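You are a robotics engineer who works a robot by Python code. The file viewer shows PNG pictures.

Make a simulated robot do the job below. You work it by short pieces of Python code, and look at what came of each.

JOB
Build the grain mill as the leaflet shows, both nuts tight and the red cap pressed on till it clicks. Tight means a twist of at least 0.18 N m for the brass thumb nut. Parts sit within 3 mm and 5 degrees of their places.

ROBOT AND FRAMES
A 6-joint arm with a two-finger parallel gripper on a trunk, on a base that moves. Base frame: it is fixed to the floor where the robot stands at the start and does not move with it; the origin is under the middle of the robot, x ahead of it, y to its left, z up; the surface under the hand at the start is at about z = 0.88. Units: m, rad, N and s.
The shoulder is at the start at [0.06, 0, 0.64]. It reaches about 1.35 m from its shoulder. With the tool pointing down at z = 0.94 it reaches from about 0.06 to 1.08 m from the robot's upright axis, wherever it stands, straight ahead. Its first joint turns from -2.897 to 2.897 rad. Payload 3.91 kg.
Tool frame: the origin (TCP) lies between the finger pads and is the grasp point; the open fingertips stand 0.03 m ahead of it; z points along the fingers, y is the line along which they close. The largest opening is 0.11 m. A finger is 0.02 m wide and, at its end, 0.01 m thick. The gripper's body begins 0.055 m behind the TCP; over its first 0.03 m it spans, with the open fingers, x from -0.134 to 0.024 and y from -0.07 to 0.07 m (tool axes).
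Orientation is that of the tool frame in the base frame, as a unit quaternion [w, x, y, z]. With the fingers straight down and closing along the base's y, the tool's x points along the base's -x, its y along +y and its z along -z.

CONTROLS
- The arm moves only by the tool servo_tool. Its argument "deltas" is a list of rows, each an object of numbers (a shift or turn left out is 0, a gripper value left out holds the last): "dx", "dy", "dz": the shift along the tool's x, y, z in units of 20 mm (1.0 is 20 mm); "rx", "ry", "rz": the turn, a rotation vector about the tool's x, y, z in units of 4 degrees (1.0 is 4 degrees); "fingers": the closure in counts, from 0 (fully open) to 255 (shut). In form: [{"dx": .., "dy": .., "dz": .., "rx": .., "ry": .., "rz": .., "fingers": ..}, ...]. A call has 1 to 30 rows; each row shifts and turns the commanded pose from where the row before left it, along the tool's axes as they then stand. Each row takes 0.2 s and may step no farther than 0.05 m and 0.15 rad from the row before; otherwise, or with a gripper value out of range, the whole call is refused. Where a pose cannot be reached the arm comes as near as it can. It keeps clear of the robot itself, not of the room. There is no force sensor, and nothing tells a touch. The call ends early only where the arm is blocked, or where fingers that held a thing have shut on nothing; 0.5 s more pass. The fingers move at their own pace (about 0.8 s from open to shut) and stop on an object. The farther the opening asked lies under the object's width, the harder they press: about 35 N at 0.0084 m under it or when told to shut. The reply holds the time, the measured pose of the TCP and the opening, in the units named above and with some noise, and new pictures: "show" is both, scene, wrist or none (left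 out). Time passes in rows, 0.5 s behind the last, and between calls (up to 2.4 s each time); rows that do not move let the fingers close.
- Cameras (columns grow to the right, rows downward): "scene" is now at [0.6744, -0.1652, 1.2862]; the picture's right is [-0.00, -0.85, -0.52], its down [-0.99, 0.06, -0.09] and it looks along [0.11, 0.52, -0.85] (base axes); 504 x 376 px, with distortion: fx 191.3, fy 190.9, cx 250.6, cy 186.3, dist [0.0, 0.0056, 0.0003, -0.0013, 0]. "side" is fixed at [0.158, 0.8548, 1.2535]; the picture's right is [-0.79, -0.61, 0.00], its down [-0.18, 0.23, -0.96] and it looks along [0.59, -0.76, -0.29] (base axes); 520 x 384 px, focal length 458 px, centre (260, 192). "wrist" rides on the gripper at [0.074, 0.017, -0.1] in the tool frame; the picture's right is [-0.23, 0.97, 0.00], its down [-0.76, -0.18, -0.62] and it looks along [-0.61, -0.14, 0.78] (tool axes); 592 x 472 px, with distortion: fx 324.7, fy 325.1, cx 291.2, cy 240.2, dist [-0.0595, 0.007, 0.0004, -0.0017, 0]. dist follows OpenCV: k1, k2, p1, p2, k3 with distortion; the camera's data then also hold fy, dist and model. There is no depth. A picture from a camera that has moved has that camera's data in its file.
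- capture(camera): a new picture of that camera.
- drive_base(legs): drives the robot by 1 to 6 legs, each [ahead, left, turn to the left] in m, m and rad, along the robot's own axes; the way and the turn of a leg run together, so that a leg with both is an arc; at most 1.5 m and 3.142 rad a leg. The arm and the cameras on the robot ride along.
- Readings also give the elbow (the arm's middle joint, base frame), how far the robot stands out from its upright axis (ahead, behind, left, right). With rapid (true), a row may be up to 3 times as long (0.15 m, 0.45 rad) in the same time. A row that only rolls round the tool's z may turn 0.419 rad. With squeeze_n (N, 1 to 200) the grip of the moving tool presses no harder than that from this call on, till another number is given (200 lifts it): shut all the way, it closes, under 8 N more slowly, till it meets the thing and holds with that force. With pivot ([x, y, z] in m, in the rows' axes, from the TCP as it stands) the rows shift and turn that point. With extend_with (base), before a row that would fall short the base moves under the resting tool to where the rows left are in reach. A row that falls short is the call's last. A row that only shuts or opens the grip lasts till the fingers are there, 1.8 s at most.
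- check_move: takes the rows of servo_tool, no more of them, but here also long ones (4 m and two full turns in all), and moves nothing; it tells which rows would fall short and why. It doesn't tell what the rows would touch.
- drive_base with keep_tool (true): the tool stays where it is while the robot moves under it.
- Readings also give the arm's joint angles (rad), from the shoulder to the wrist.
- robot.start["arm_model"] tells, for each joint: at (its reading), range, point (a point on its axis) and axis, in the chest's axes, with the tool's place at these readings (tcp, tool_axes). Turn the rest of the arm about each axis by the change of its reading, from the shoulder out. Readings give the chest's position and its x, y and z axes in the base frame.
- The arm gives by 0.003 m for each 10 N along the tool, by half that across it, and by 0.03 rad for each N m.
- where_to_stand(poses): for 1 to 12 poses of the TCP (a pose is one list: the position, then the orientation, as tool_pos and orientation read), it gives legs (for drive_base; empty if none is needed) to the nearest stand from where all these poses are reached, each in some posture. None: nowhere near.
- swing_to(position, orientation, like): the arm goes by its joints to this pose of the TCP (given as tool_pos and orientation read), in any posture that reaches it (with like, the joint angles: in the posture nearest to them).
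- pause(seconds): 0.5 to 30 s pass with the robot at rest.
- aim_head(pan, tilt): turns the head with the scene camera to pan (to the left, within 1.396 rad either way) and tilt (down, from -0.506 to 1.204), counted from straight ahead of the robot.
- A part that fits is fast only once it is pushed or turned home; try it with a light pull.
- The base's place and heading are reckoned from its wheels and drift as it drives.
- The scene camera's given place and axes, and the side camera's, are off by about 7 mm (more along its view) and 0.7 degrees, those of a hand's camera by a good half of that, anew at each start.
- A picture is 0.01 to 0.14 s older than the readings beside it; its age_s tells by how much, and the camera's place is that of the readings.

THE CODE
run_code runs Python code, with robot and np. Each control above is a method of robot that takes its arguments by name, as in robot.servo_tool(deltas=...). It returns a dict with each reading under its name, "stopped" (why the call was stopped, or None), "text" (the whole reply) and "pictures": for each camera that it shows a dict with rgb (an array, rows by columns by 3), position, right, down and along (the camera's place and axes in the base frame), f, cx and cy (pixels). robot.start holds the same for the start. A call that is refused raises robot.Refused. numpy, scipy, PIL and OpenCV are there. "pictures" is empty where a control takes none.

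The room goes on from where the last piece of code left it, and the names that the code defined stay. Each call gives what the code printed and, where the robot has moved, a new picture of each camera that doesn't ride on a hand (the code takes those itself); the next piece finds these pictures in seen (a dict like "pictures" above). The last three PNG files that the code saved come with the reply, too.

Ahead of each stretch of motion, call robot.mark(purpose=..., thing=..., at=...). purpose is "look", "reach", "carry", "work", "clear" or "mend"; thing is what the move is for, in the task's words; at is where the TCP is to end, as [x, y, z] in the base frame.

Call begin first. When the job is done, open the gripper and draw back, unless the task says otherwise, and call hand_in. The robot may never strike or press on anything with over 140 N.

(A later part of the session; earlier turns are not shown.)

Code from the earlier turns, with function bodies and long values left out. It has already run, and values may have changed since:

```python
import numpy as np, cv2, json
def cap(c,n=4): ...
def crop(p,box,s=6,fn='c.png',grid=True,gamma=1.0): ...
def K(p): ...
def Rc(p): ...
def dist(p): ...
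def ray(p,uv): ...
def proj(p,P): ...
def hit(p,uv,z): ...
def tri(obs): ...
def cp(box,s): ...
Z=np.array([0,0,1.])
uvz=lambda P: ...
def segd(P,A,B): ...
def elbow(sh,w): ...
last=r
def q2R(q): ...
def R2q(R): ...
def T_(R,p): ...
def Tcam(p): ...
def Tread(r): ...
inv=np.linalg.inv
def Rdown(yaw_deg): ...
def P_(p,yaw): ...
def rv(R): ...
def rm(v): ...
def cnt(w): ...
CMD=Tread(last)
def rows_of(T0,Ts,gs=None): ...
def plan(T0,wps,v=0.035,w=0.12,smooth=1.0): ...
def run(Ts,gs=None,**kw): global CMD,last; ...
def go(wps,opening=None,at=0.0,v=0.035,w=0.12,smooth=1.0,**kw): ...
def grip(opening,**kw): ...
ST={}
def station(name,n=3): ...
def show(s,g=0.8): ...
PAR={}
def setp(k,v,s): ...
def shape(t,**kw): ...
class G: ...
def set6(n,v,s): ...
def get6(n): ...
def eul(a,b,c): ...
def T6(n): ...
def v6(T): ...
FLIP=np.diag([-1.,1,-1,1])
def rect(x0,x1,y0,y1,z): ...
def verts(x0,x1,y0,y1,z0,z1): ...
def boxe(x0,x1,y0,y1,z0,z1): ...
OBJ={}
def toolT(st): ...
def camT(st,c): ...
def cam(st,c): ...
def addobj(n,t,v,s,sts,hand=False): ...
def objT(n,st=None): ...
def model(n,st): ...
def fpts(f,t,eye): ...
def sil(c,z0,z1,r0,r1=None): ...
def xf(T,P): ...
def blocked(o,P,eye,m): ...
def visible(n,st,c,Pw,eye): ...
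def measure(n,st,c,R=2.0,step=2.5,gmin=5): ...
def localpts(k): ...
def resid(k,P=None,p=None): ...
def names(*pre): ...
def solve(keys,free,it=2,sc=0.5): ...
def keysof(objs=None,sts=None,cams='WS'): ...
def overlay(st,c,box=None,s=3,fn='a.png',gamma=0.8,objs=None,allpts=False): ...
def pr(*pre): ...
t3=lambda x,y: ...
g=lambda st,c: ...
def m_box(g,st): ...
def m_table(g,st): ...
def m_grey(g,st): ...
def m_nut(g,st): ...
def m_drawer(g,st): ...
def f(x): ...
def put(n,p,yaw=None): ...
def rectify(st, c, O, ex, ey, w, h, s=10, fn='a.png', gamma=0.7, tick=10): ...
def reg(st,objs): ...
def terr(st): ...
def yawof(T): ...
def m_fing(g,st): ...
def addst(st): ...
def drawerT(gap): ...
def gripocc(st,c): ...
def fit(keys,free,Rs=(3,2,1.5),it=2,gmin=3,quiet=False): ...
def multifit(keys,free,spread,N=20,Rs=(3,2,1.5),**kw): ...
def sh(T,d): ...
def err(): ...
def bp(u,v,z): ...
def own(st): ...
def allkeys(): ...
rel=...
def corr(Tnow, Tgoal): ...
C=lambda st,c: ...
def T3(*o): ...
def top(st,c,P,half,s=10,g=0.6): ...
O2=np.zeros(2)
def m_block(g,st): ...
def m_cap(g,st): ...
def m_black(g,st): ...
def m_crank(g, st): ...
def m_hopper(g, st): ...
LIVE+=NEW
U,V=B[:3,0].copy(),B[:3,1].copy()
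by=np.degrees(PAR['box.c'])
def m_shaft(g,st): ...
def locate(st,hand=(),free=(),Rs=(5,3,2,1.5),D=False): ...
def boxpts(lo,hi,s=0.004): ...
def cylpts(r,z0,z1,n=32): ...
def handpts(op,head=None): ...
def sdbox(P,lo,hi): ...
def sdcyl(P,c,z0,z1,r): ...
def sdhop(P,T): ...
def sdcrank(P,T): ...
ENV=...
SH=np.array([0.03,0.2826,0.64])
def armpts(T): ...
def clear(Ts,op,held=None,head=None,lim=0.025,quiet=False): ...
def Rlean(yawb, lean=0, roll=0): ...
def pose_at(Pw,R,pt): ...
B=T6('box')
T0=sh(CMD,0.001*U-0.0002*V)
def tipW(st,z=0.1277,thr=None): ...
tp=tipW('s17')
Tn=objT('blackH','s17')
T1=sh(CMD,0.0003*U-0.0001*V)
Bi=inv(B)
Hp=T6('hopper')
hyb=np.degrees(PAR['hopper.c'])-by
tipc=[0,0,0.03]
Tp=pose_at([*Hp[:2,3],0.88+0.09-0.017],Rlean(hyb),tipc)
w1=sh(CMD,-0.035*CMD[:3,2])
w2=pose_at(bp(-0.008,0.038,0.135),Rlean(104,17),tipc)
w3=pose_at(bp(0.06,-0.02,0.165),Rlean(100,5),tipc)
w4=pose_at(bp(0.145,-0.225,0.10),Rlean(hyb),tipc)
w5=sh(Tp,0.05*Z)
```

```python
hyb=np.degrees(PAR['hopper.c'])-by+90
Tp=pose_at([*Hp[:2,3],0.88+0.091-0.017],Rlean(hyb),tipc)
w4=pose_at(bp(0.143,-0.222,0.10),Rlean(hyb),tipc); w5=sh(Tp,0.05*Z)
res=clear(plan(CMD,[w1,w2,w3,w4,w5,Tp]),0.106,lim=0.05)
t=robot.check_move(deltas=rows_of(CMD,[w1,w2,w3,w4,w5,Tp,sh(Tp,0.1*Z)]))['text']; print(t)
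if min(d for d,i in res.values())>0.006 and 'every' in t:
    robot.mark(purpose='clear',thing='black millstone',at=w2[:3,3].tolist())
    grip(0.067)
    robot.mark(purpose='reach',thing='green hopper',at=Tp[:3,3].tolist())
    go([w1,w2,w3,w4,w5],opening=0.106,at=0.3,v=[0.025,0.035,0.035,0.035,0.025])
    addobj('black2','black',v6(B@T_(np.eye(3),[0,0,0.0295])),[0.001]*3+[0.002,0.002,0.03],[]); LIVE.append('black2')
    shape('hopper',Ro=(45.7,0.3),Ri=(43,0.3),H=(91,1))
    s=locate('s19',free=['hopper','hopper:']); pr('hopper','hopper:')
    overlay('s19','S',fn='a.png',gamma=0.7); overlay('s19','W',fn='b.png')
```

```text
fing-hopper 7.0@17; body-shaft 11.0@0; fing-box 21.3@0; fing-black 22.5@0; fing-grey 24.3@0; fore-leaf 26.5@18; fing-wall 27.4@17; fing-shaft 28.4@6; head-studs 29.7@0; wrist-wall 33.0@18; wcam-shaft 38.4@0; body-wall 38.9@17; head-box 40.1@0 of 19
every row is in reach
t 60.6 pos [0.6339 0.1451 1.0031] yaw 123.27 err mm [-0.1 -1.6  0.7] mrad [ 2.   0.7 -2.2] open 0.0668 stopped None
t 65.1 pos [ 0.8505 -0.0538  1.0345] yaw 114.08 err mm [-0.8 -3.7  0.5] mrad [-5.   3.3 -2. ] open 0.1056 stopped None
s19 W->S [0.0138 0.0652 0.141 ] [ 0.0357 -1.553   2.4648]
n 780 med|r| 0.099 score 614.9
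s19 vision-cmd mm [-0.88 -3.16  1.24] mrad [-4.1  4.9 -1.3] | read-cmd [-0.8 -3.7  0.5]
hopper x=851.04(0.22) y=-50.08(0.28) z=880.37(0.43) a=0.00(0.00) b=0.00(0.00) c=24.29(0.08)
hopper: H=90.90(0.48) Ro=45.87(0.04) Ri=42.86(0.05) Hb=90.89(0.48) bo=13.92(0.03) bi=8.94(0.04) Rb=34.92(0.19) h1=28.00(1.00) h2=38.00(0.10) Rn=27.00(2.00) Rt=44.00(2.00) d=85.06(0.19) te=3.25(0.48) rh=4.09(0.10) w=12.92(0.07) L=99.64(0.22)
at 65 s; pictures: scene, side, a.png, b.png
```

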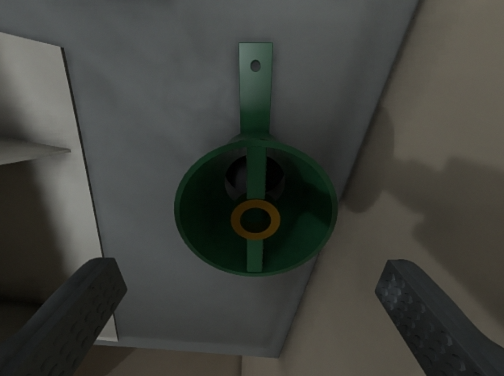

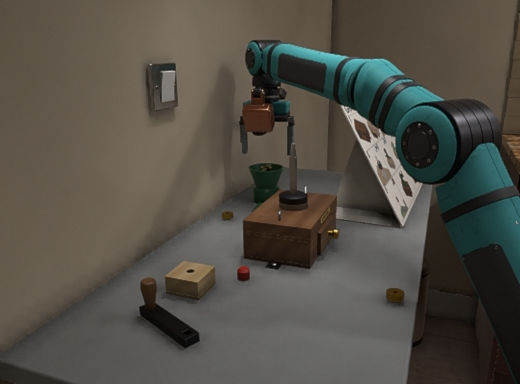

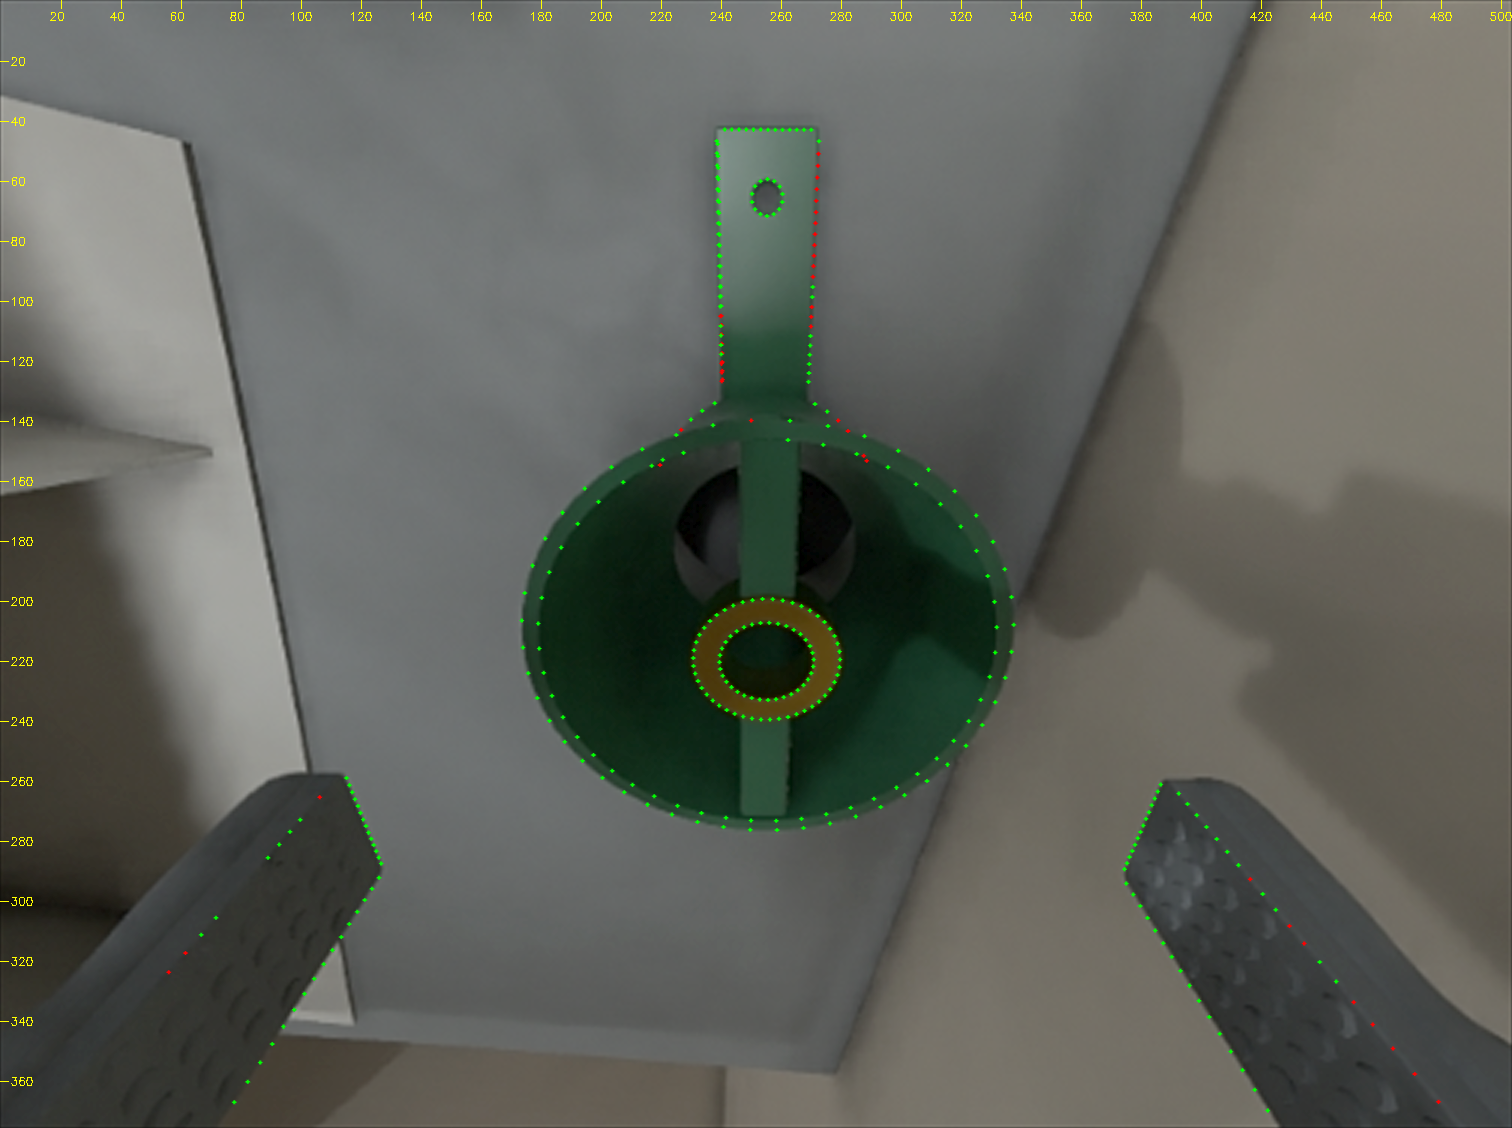

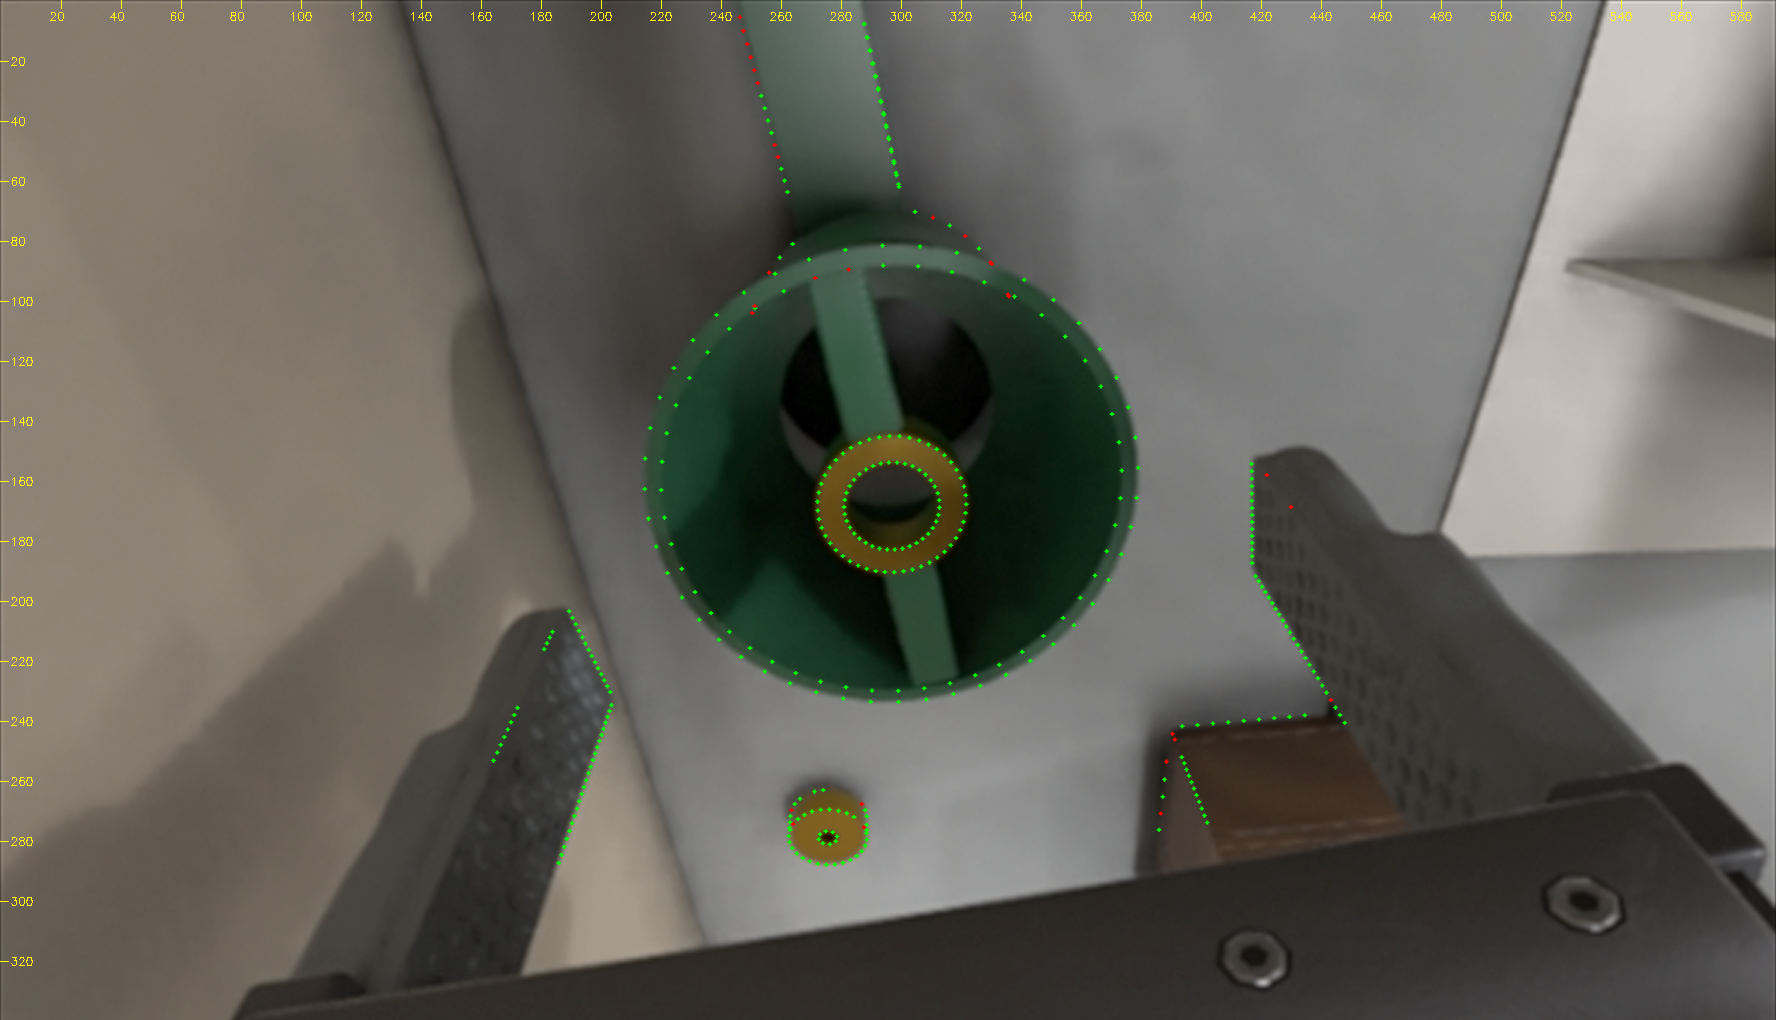

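```python
print(last['elbow'],elbow(SH,xf(CMD,[0,0,-0.205])))
Hp=T6('hopper'); E=toolT('s19')@inv(ST['s19']['cmd']); off=toolT('s19')[:3,3]-ST['s19']['cmd'][:3,3]; hyb=np.degrees(PAR['hopper.c'])-by+90
Tp=sh(pose_at([*Hp[:2,3],0.88+0.091-0.017],Rlean(hyb+0.1),tipc),-off)
go([sh(Tp,0.028*Z),Tp],v=0.018); r=grip(0.0)
if 0.086<r['opening']<0.093:
    Hh=inv(sh(CMD,off))@Hp
    Tq=B@T_(eul(0,0,0.002),[0.001,0.001,0.128+0.008])@inv(Hh)
    held=xf(Hh,np.vstack([cylpts(0.035,0,0.04),cylpts(0.046,0.08,0.091),boxpts((-0.013,-0.1,0),(0.013,0.1,0.004))]))
    del ENV['hopper']
    wp=[sh(CMD,0.06*Z),pose_at(bp(0.125,-0.185,0.14),Rlean(95),tipc),pose_at(bp(0.06,-0.075,0.222),Rlean(91),tipc),sh(Tq,0.012*Z+0.005*U-0.005*V),sh(Tq,-0.01*Z),sh(Tq,-0.07*Z)]
    res=clear(plan(CMD,wp[:4])[2:],0.092,held,lim=0.04)
    robot.mark(purpose='carry',thing='green hopper',at=(Tq[:3,3]-0.136*Z).tolist())
    go(wp[:3]+[sh(Tq,0.01*Z)],v=[0.022,0.03,0.03,0.025])
    LIVE.remove('hopper'); addobj('hopperH','hopper',v6(FLIP@Hh),[0.002]*3+[0.03]*3,[],hand=True)
    s=station('s20'); reg('s20',LIVE+['hopperH'])
    fit(keysof([n for n in LIVE if n!='shaft2'],sts=['s20']),own('s20'),Rs=(5,3,2,1.5),gmin=4); terr('s20')
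    multifit(keysof(['hopperH'],['s20'],'WSD'),names('hopperH'),{'hopperH.x':0.001,'hopperH.z':0.001,'hopperH.a':0.005},N=8,Rs=(4,2,1.5))
    rel(objT('hopperH','s20')); pr('hopperH'); print(v6(FLIP@Hh))
    overlay('s20','S',fn='a.png',gamma=0.7); overlay('s20','W',fn='b.png'); overlay('s20','D',(235,70,355,230),7,fn='c.png')
```

```text
[0.3456, 0.1528, 1.1271] [0.3544 0.1512 1.1207]
t 66.5 pos [ 0.8503 -0.0506  0.9844] yaw 114.24 err mm [-1.6 -3.7  1.6] mrad [-5.   3.3 -2.5] open 0.1056 stopped None
t 67.6 pos [ 0.8498 -0.0506  0.9843] yaw 114.08 err mm [-2.1 -3.7  1.5] mrad [ 0.6 -2.8 -5.3] open 0.0923 stopped None
held-shaft 20.0@11; wrist-wall 35.1@0; fing-wall 36.3@0 of 12
t 71.6 pos [0.6369 0.1386 1.208 ] yaw 106.83 err mm [-1.2 -1.   0.6] mrad [ 1.2  1.6 -2.1] open 0.0923 stopped None
s20 W->S [0.0145 0.0663 0.1398] [ 0.0371 -1.5513  2.4663]
n 599 med|r| 0.147 score 475.6
s20 vision-cmd mm [-1.61 -1.11  1.64] mrad [-0.6  0.8  0.3] | read-cmd [-1.2 -1.   0.6]
scores [448.9 448.8 448.4 447.  446.5 445.1 444.8 444.2]
n 671 med|r| 0.224 score 460.7
rel mm [ -0.44   0.18 147.33] deg [ 0.21 -0.27  0.48]
hopperH x=-0.20(0.05) y=-0.51(0.03) z=-103.93(0.02) a=0.23(0.03) b=-0.32(0.03) c=-89.76(0.03)
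[-0.      0.     -0.1036  0.      0.     -1.5725]
at 72 s; pictures: scene, side, a.png, b.png, c.png
```

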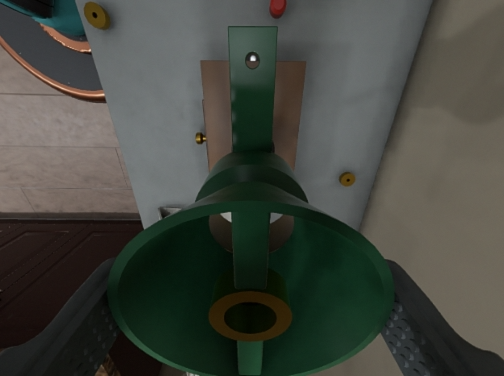

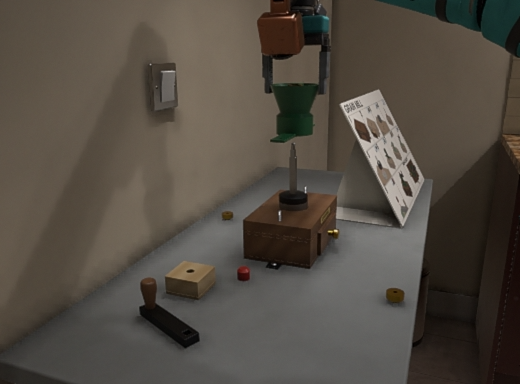

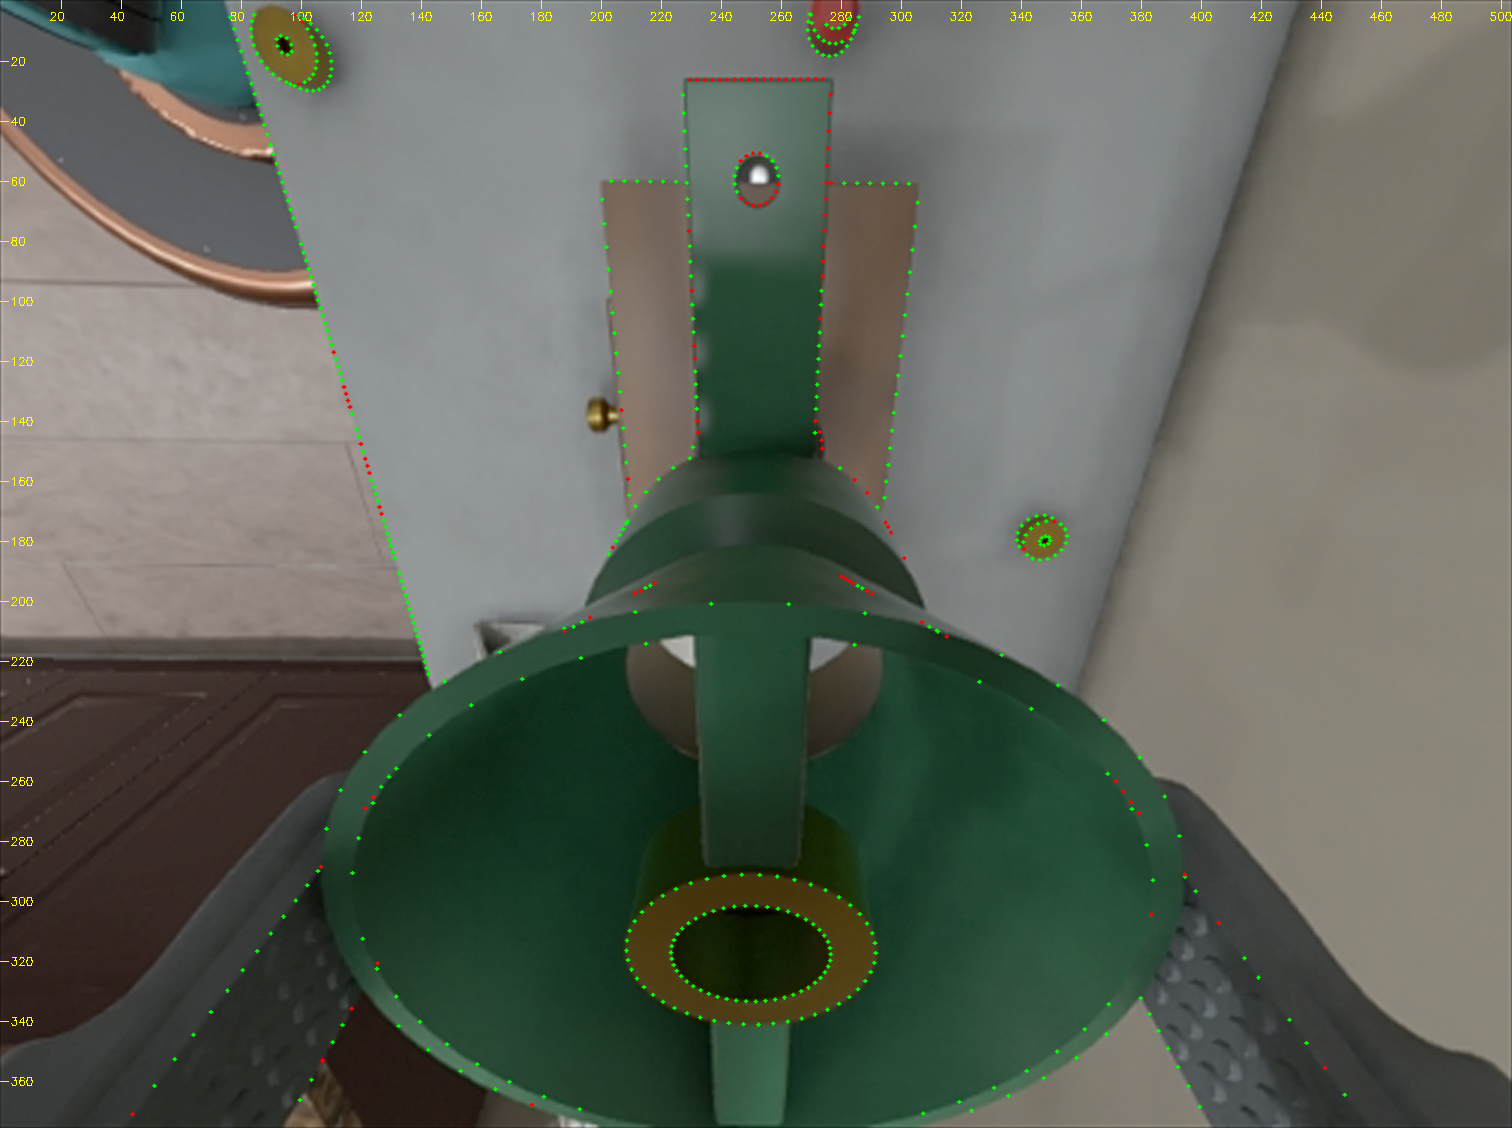

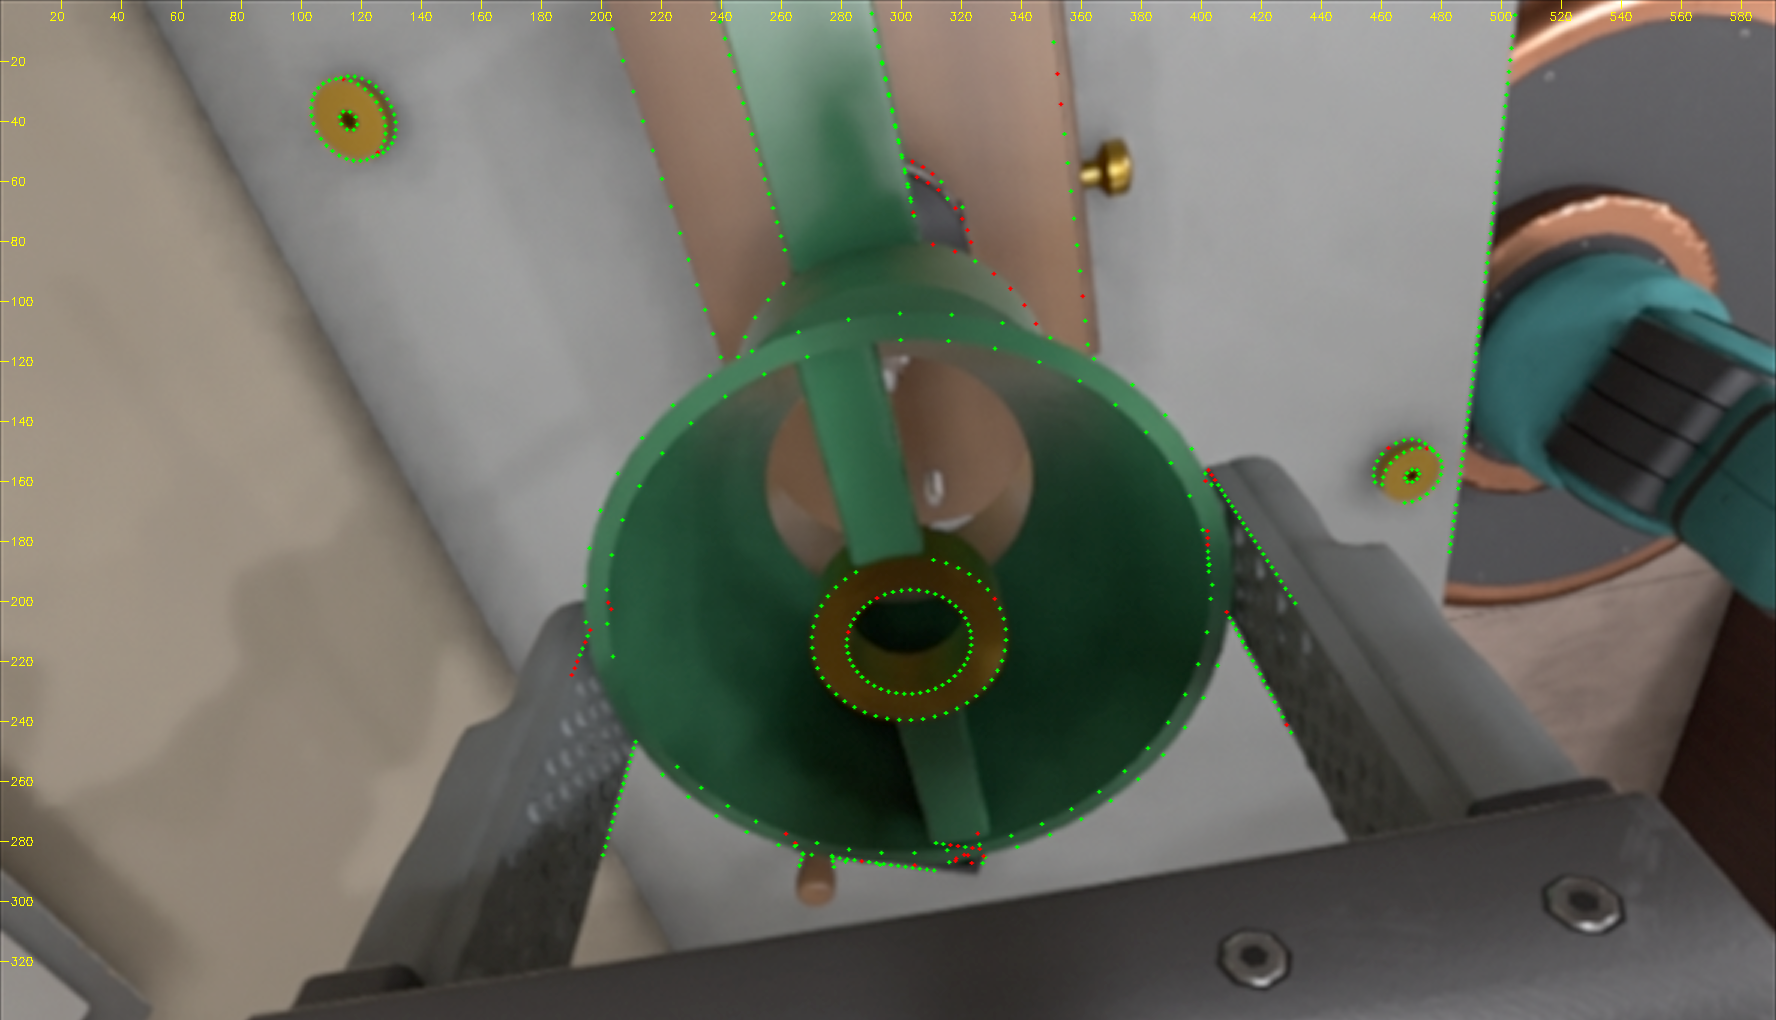

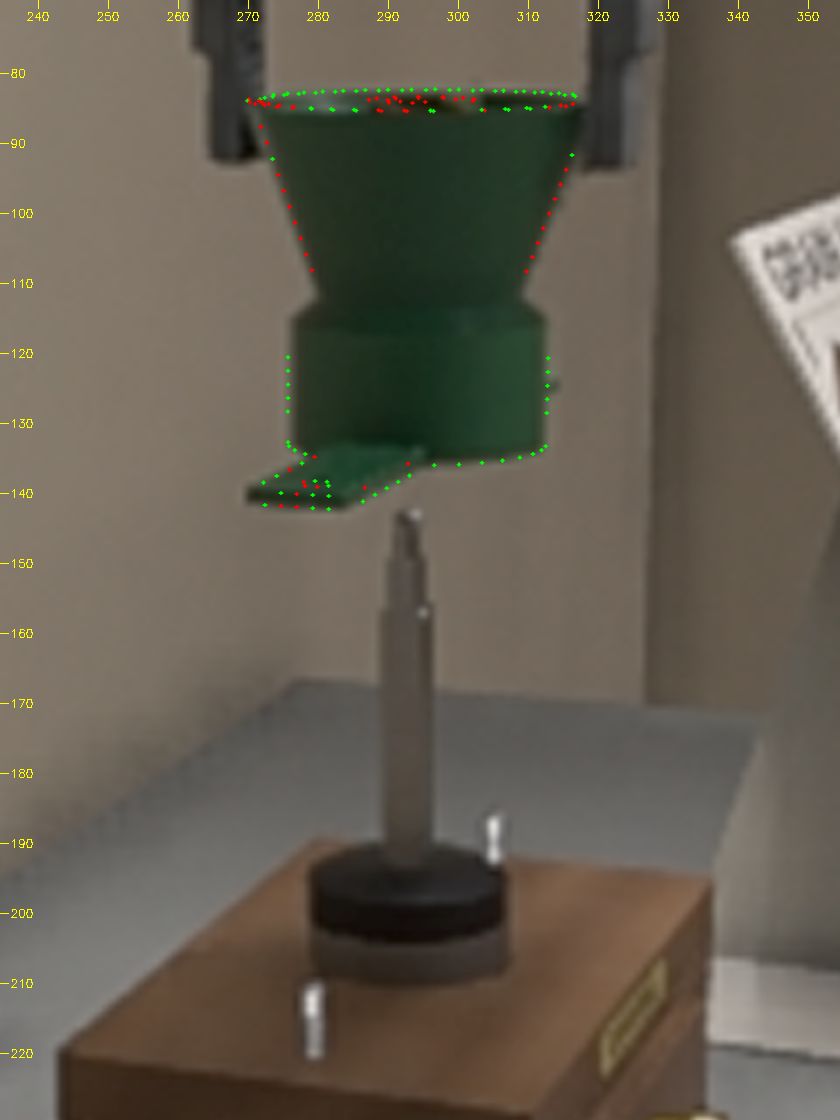

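```python
Tn=objT('hopperH','s20')
def corr(Tn,Tg,st):
    Tt=toolT(st); N=Tg@inv(Tn)@Tt; return T_(N[:3,:3]@Tt[:3,:3].T@CMD[:3,:3],CMD[:3,3]+N[:3,3]-Tt[:3,3])
T0=corr(Tn,B@T_(np.eye(3),[0.0001,0.0002,0.031]),'s20')
go([sh(T0,0.07*Z),sh(T0,0.025*Z),T0],v=[0.025,0.02,0.009],smooth=0.6)
s=station('s21'); reg('s21',LIVE+['hopperH'])
fit(keysof([n for n in LIVE if n!='shaft2'],sts=['s21']),own('s21'),Rs=(5,3,2,1.5),gmin=4); terr('s21')
fit(keysof(sts=['s21'])+[('hopperH','s21','D')],own('s21')+names('hopperH','shaft2'),Rs=(2.5,1.5),gmin=4); terr('s21'); pr('hopperH')
Tn=objT('hopperH','s21'); rel(Tn); print('bush',xf(Bi@Tn,[0,0,0.08])*1000,'holes',xf(Bi@Tn,[[0,0.085,0],[0,-0.085,0]])*1000); rel(T6('shaft2')); print('tip',xf(Bi@T6('shaft2'),[0,0,0.0257])*1000)
overlay('s21','S',(150,0,350,376),4,fn='a.png',gamma=0.7); overlay('s21','W',(260,170,350,250),10,fn='b.png'); overlay('s21','D',(255,130,335,230),9,fn='c.png');
```

```text
t 74.0 pos [0.6369 0.1402 1.0923] yaw 106.42 err mm [-2.1 -0.   1.3] mrad [-4.  -1.9 -1. ] open 0.0923 stopped None
s21 W->S [0.0139 0.0665 0.1406] [ 0.0372 -1.5512  2.4663]
n 518 med|r| 0.109 score 422.9
s21 vision-cmd mm [-1.51 -1.15  1.16] mrad [-2.5 -2.7  0.2] | read-cmd [-2.1 -0.   1.3]
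n 1217 med|r| 0.152 score 897.6
s21 vision-cmd mm [-1.45 -0.99  1.18] mrad [-3.1 -2.5  0.1] | read-cmd [-2.1 -0.   1.3]
hopperH x=-0.26(0.06) y=-0.52(0.04) z=-104.08(0.06) a=0.15(0.04) b=-0.32(0.03) c=-89.78(0.04)
rel mm [ 0.53 -0.15 30.4 ] deg [-0.28 -0.14 -0.04]
bush [  0.337    0.2309 110.3973] holes [[  0.5914  84.8458  29.9904]
 [  0.4758 -85.1522  30.8065]]
rel mm [  0.89  -0.56 102.13] deg [0.13 0.1  0.  ]
tip [  0.9335  -0.6145 127.8337]
at 74 s; pictures: scene, side, a.png, b.png, c.png
```

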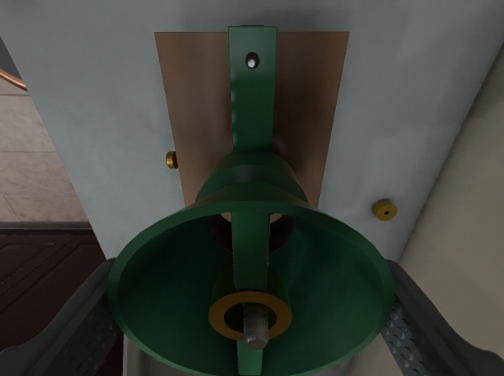

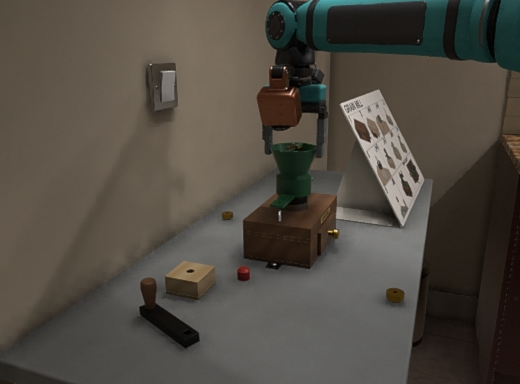

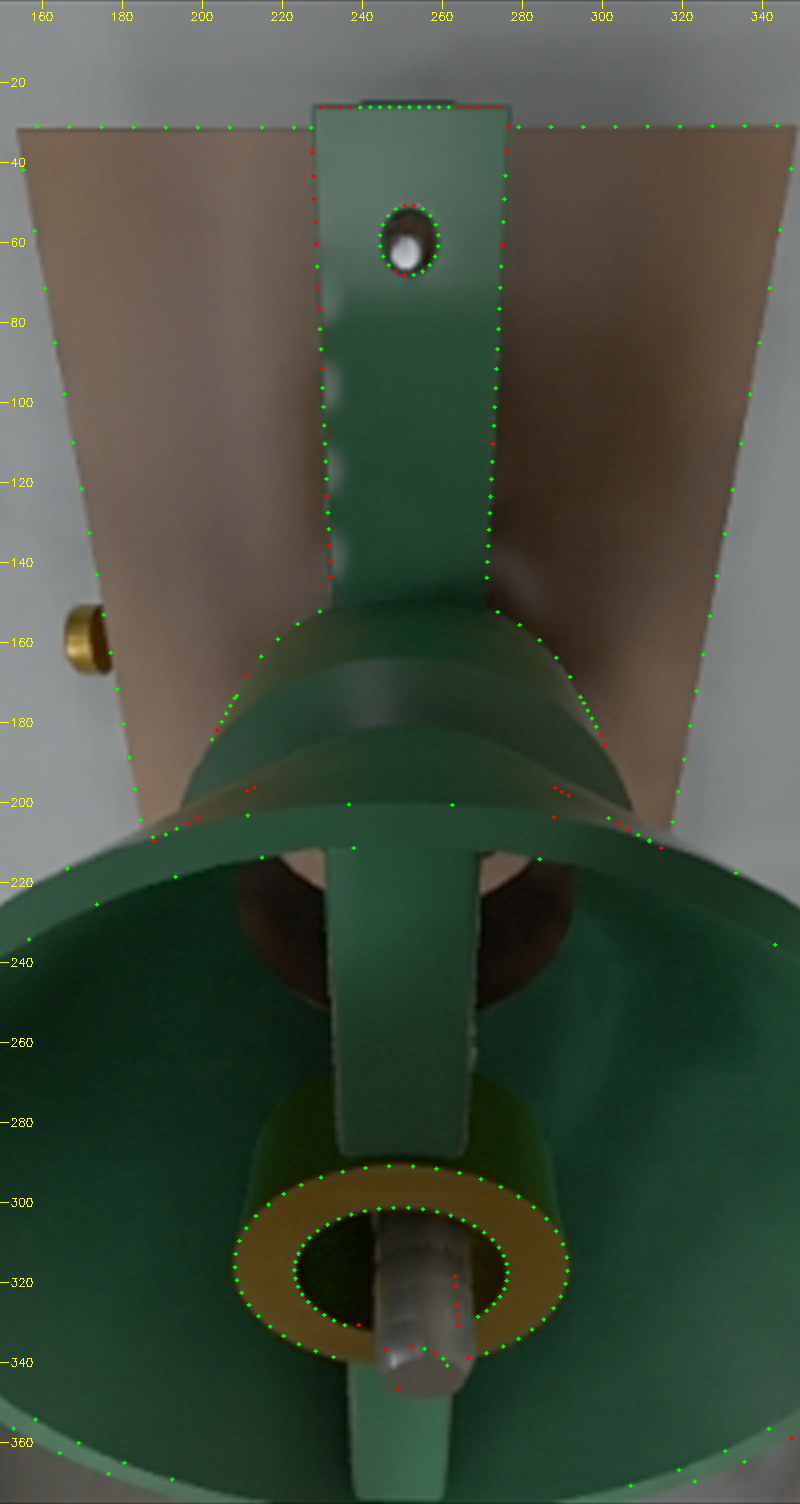

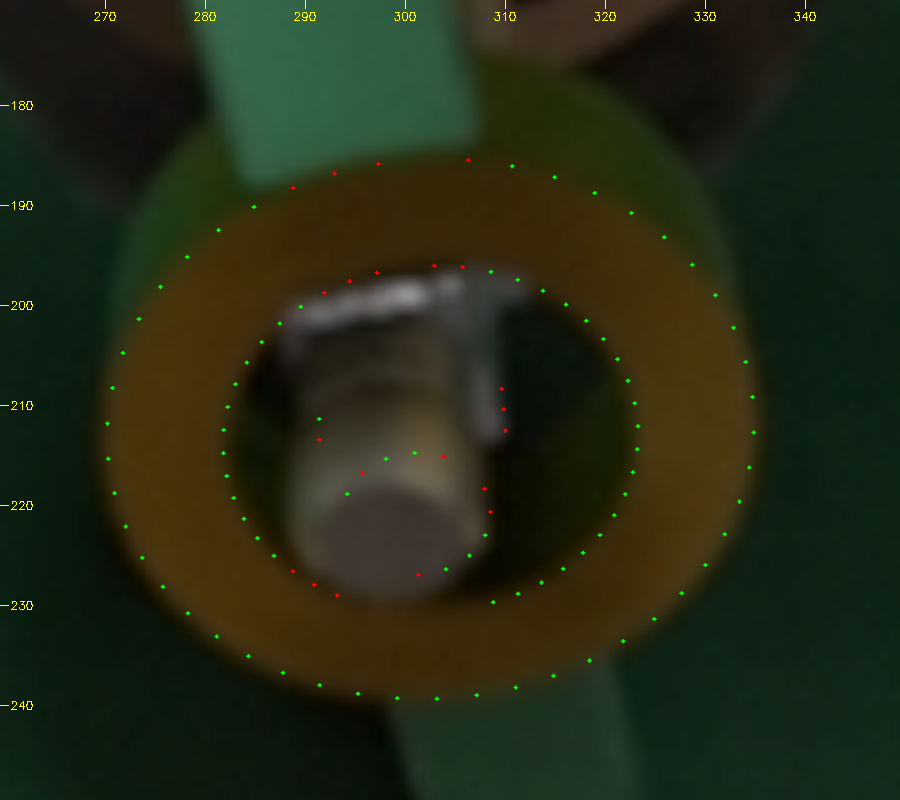

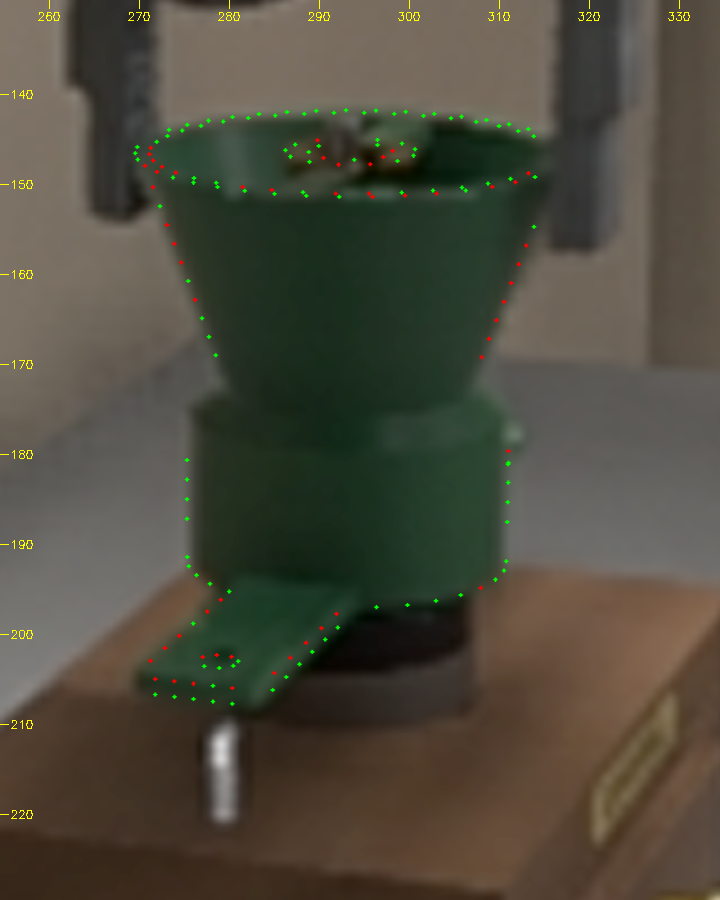

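```python
tip=T3(('s21','S',(255.9,342.7)),('s21','W',(298.55,223.75)))
for st in ['s16','s19','s20']:
    p=C(st,'D'); im=p['rgb'].astype(float).mean(2); out=[]
    for y in (147,153,160,165):
        row=im[y-1:y+2,284:303].mean(0); bg=np.linspace(row[:2].mean(),row[-2:].mean(),len(row)); w=np.clip(bg**2-row**2,0,None); out.append((w*np.arange(284,303)).sum()/w.sum())
    print(st,np.round(out,2))
print(proj(C('s20','D'),[bp(0,0,0.121),bp(0,0,0.11),bp(0,0,0.096),bp(0.001,0,0.096),bp(0,0.001,0.096)]))
print('stud top seen',xf(Bi,hit(C('s21','S'),(150+405/4-.4,252/4-.4),B[2,3]+0.02))*1000)
```

```text
[0.6396 0.1391 1.0858] box [  2.2   0.1 128.1] [0. 0.]
s16 [293.45 293.33 293.54 293.5 ]
s19 [290.24 290.63 292.73 292.73]
s20 [292.65 292.68 292.7  292.72]
[[293.6649 146.4498]
 [293.6079 152.0845]
 [293.536  159.1972]
 [293.0414 159.1605]
 [293.3798 159.3063]]
stud top seen [-0.0479 85.1234 20.    ]
at 74 s; pictures: none, as the robot has not moved
```

```python
Tn=objT('hopperH','s21'); G_=lambda u,v,z,b:corr(Tn,B@T_(eul(0,np.radians(b),0),np.array([u,v,z])/1000),'s21')
g1,g2,g3,g4=G_(0.3,0,28,1.0),G_(0.2,0,15,0.95),G_(0,0,7,0.1),G_(0,0,-0.8,0)
go([g1,g2],v=0.0035,w=0.012,smooth=0.3)
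if err()[2]<0.0033:
    go([g3,g4],v=0.005,smooth=0.4)
s=station('s22'); reg('s22',LIVE+['hopperH'])
fit(keysof([n for n in LIVE if n!='shaft2'],sts=['s22']),own('s22'),Rs=(5,3,2,1.5),gmin=4); terr('s22')
OBJ['hopperH']['sts'].discard('s22'); addobj('hopperH2','hopper',get6('hopperH'),[0.002]*3+[0.03]*3,['s22'],hand=True)
fit(keysof([n for n in OBJ if n!='shaft2'],sts=['s22'])+[('hopperH2','s22','D')],own('s22')+names('hopperH2'),Rs=(4,2.5,1.5),gmin=4); terr('s22'); pr('hopperH2')
Tn=objT('hopperH2','s22'); rel(Tn)
overlay('s22','S',(150,0,350,376),4,fn='a.png',gamma=0.7); overlay('s22','D',(255,130,335,230),9,fn='c.png');
```

```text
t 75.8 pos [0.64   0.1385 1.076 ] yaw 106.42 err mm [-0.7 -1.9  0.4] mrad [-0.3 -1.1 -1.7] open 0.0923 stopped None
t 77.0 pos [0.6387 0.1382 1.0619] yaw 106.42 err mm [-0.1 -1.6  2.1] mrad [-0.3  1.2 -1.7] open 0.0923 stopped None
s22 W->S [0.0147 0.0649 0.1405] [ 0.0382 -1.5532  2.4658]
n 538 med|r| 0.120 score 431.0
s22 vision-cmd mm [-1.43 -0.97  2.48] mrad [ 1.3 -0.1 -0.8] | read-cmd [-0.1 -1.6  2.1]
n 1119 med|r| 0.131 score 848.1
s22 vision-cmd mm [-1.41 -0.95  2.47] mrad [ 1.3 -0.  -0.9] | read-cmd [-0.1 -1.6  2.1]
hopperH2 x=-0.62(0.06) y=-0.49(0.04) z=-104.08(0.06) a=-0.09(0.03) b=-0.32(0.03) c=-89.82(0.04)
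rel mm [-0.09  0.17  0.48] deg [ 0.05  0.07 -0.09]
at 77 s; pictures: scene, side, a.png, c.png
```

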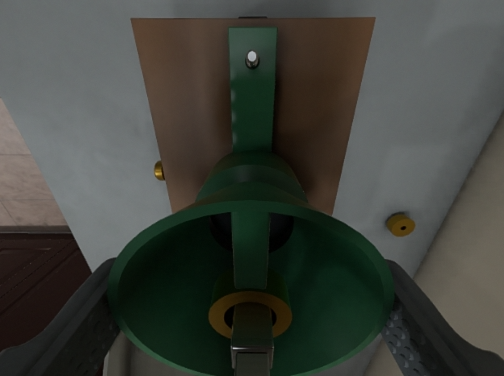

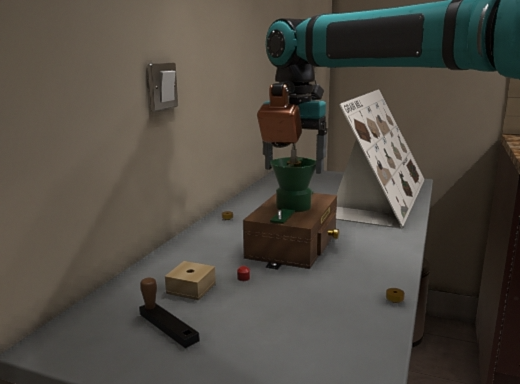

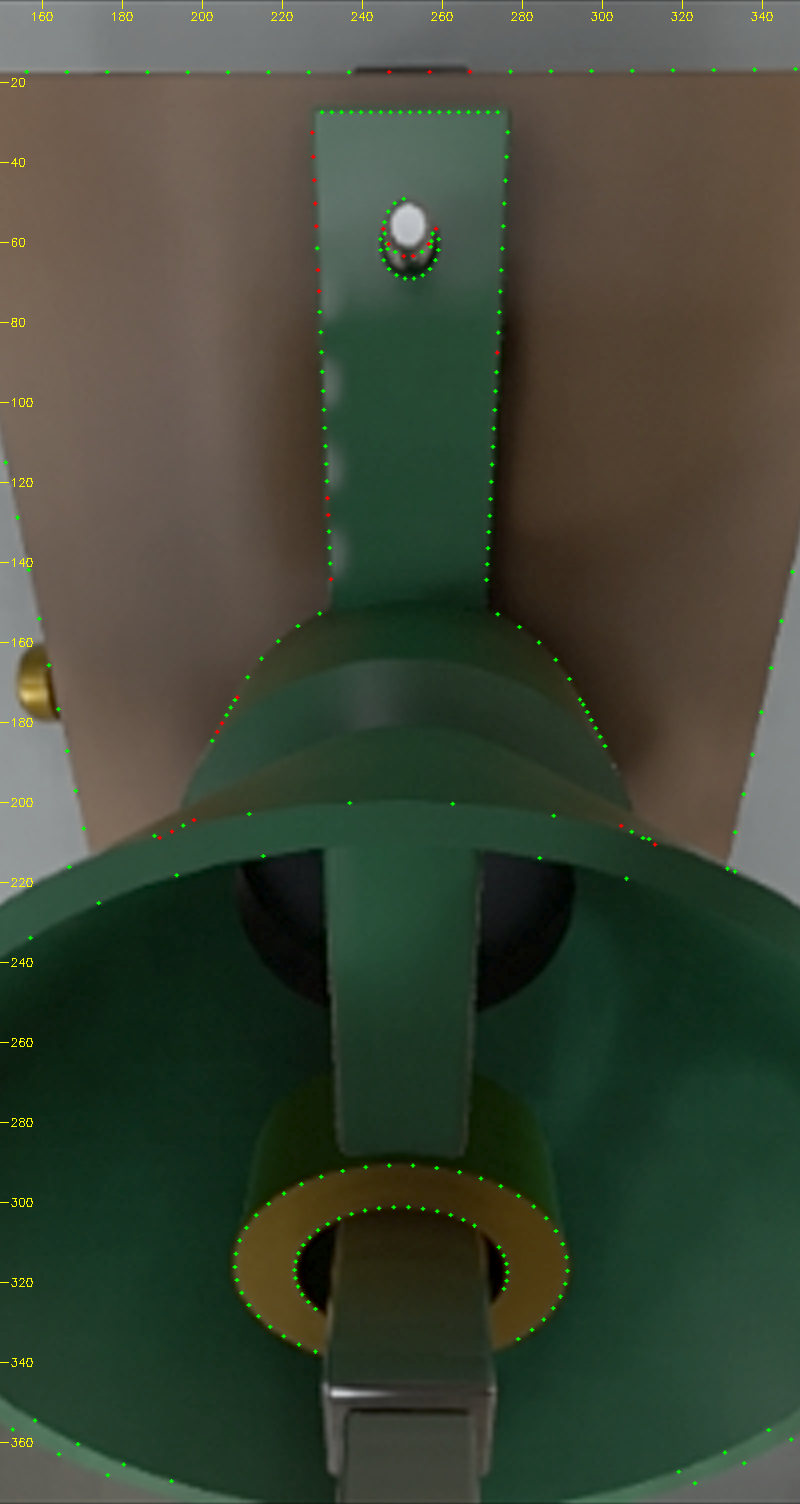

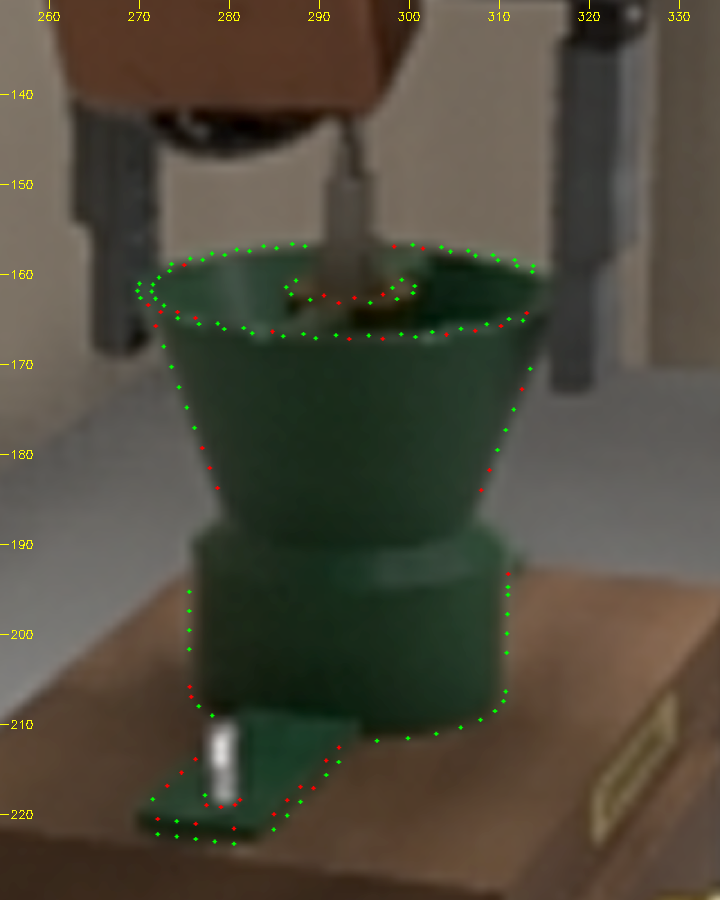

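```python
THop=Bi@objT('hopperH2','s22'); ENV['hopper']=lambda P:sdhop(P,np.eye(4)); Thop2=objT('hopperH2','s22')
for v_,yaws in [(0.085,range(150,-50,-15)),(-0.085,range(45,-110,-10))]:
    for yw in yaws:
        print(v_,yw,end=' '); res=clear([pose_at(bp(0,v_,z),Rlean(yw),tipc) for z in (0.0115,0.03)],0.036,quiet=True)
        print('; '.join('%s-%s %.1f@%d'%(k,n,d*1000,i) for (k,n),(d,i) in sorted(res.items(),key=lambda x:x[1]) if d<0.02 and n not in('studs','box')))
```

```text
0.085 150 fing-hopper 3.4@0; body-hopper 5.5@0; body-shaft 18.5@0
0.085 135 body-hopper 5.5@0; fing-hopper 7.5@0; wcam-shaft 17.1@0
0.085 120 body-hopper 6.6@0; fing-hopper 7.5@0; wcam-shaft 9.5@0
0.085 105 fing-hopper 7.5@0; wcam-shaft 9.5@0; body-hopper 13.3@0
0.085 90 fing-hopper 8.5@0; wcam-shaft 9.5@0; body-hopper 16.0@0
0.085 75 fing-hopper 7.5@0; body-hopper 13.3@0; wcam-shaft 15.4@0
0.085 60 body-hopper 6.6@0; fing-hopper 7.5@0
0.085 45 body-hopper 5.5@0; fing-hopper 7.5@0
0.085 30 fing-hopper 3.4@0; body-hopper 5.5@0; body-shaft 18.5@0
0.085 15 fing-hopper 2.9@0; body-hopper 5.5@0; body-shaft 18.9@0
0.085 0 fing-hopper 5.0@0; body-hopper 5.5@0
0.085 -15 fing-hopper 2.9@0; body-hopper 5.5@0; head-hopper 9.3@0; body-shaft 18.9@0
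0.085 -30 head-hopper -2.0@0; fing-hopper 3.4@0; body-hopper 5.5@0; body-shaft 18.5@0
0.085 -45 head-hopper -6.5@0; body-hopper 5.5@0; fing-hopper 7.5@0; head-shaft 16.6@0
-0.085 45 head-hopper -6.5@0; wcam-leaf 3.0@1; body-hopper 5.5@0; fing-hopper 7.5@0; head-shaft 16.6@0
-0.085 35 head-hopper -4.7@0; fing-hopper 4.5@0; body-hopper 5.5@0; wcam-leaf 14.8@0
-0.085 25 head-hopper 1.4@0; fing-hopper 2.8@0; body-hopper 5.5@0; body-shaft 18.1@0
-0.085 15 fing-hopper 2.9@0; body-hopper 5.5@0; head-hopper 9.3@0; body-shaft 18.9@0
-0.085 5 fing-hopper 4.7@0; body-hopper 5.5@0; head-hopper 19.1@0
-0.085 -5 fing-hopper 4.7@0; body-hopper 5.5@0
-0.085 -15 fing-hopper 2.9@0; body-hopper 5.5@0; body-shaft 18.9@0
-0.085 -25 fing-hopper 2.8@0; body-hopper 5.5@0; body-shaft 18.1@0
-0.085 -35 fing-hopper 4.5@0; body-hopper 5.5@0
-0.085 -45 body-hopper 5.5@0; fing-hopper 7.5@0; wcam-shaft 17.1@0
-0.085 -55 body-hopper 5.5@0; fing-hopper 7.5@0; wcam-shaft 9.9@0
-0.085 -65 fing-hopper 7.5@0; body-hopper 8.9@0; wcam-shaft 9.5@0
-0.085 -75 fing-hopper 7.5@0; wcam-shaft 9.5@0; body-hopper 13.3@0
-0.085 -85 fing-hopper 8.1@0; wcam-shaft 9.5@0; body-hopper 15.7@0
-0.085 -95 fing-hopper 8.1@0; wcam-shaft 9.5@0; head-leaf 14.5@1; body-hopper 15.7@0
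-0.085 -105 head-leaf 3.8@1; fing-hopper 7.5@0; body-hopper 13.3@0; wcam-shaft 15.4@0
at 77 s; pictures: none, as the robot has not moved
```

```python
n1=T6('nut1')[:3,3]; GD=0.0075
Tp=pose_at(n1-GD*Z,Rlean(115),tipc)
w1=pose_at(bp(0,0.006,0.142),Rlean(90),tipc); w2=pose_at(bp(-0.075,0.07,0.135),Rlean(97),tipc); w3=pose_at(bp(-0.208,0.157,0.0),Rlean(114),tipc); w4=sh(Tp,0.035*Z)
res=clear(plan(CMD,[w1,w2,w3,w4],v=[0.025,0.035,0.035,0.025]),0.102)
robot.mark(purpose='clear',thing='green hopper',at=w1[:3,3].tolist())
grip(0.102)
robot.mark(purpose='reach',thing='brass thumb nut',at=Tp[:3,3].tolist())
go([w1,w2,w3,w4],opening=0.04,at=0.45,v=[0.025,0.035,0.035,0.025])
addobj('hopper2','hopper',v6(Thop2),[0.001]*3+[0.002,0.002,0.01],[]); LIVE.append('hopper2'); LIVE.remove('grey2'); LIVE.remove('black2')
s=locate('s23'); overlay('s23','S',fn='a.png',gamma=0.7); overlay('s23','W',(250,110,350,210),9,fn='b.png',objs=['fing']);
```

```text
fing-hopper 3.5@0 of 16
t 77.6 pos [0.6376 0.1376 1.061 ] yaw 106.42 err mm [-1.2 -2.2  1.2] mrad [ 2.5  1.6 -1.7] open 0.1023 stopped None
t 82.1 pos [0.3827 0.2308 0.9528] yaw 131.59 err mm [ 0.4 -1.1  0.1] mrad [ 0.   0.  -2.6] open 0.0396 stopped None
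s23 W->S [0.0145 0.0655 0.1413] [ 0.0404 -1.5514  2.4649]
n 454 med|r| 0.220 score 331.5
s23 vision-cmd mm [-0.33 -1.01  0.09] mrad [-0.8  0.3 -2.6] | read-cmd [ 0.4 -1.1  0.1]
at 82 s; pictures: scene, side, a.png, b.png
```

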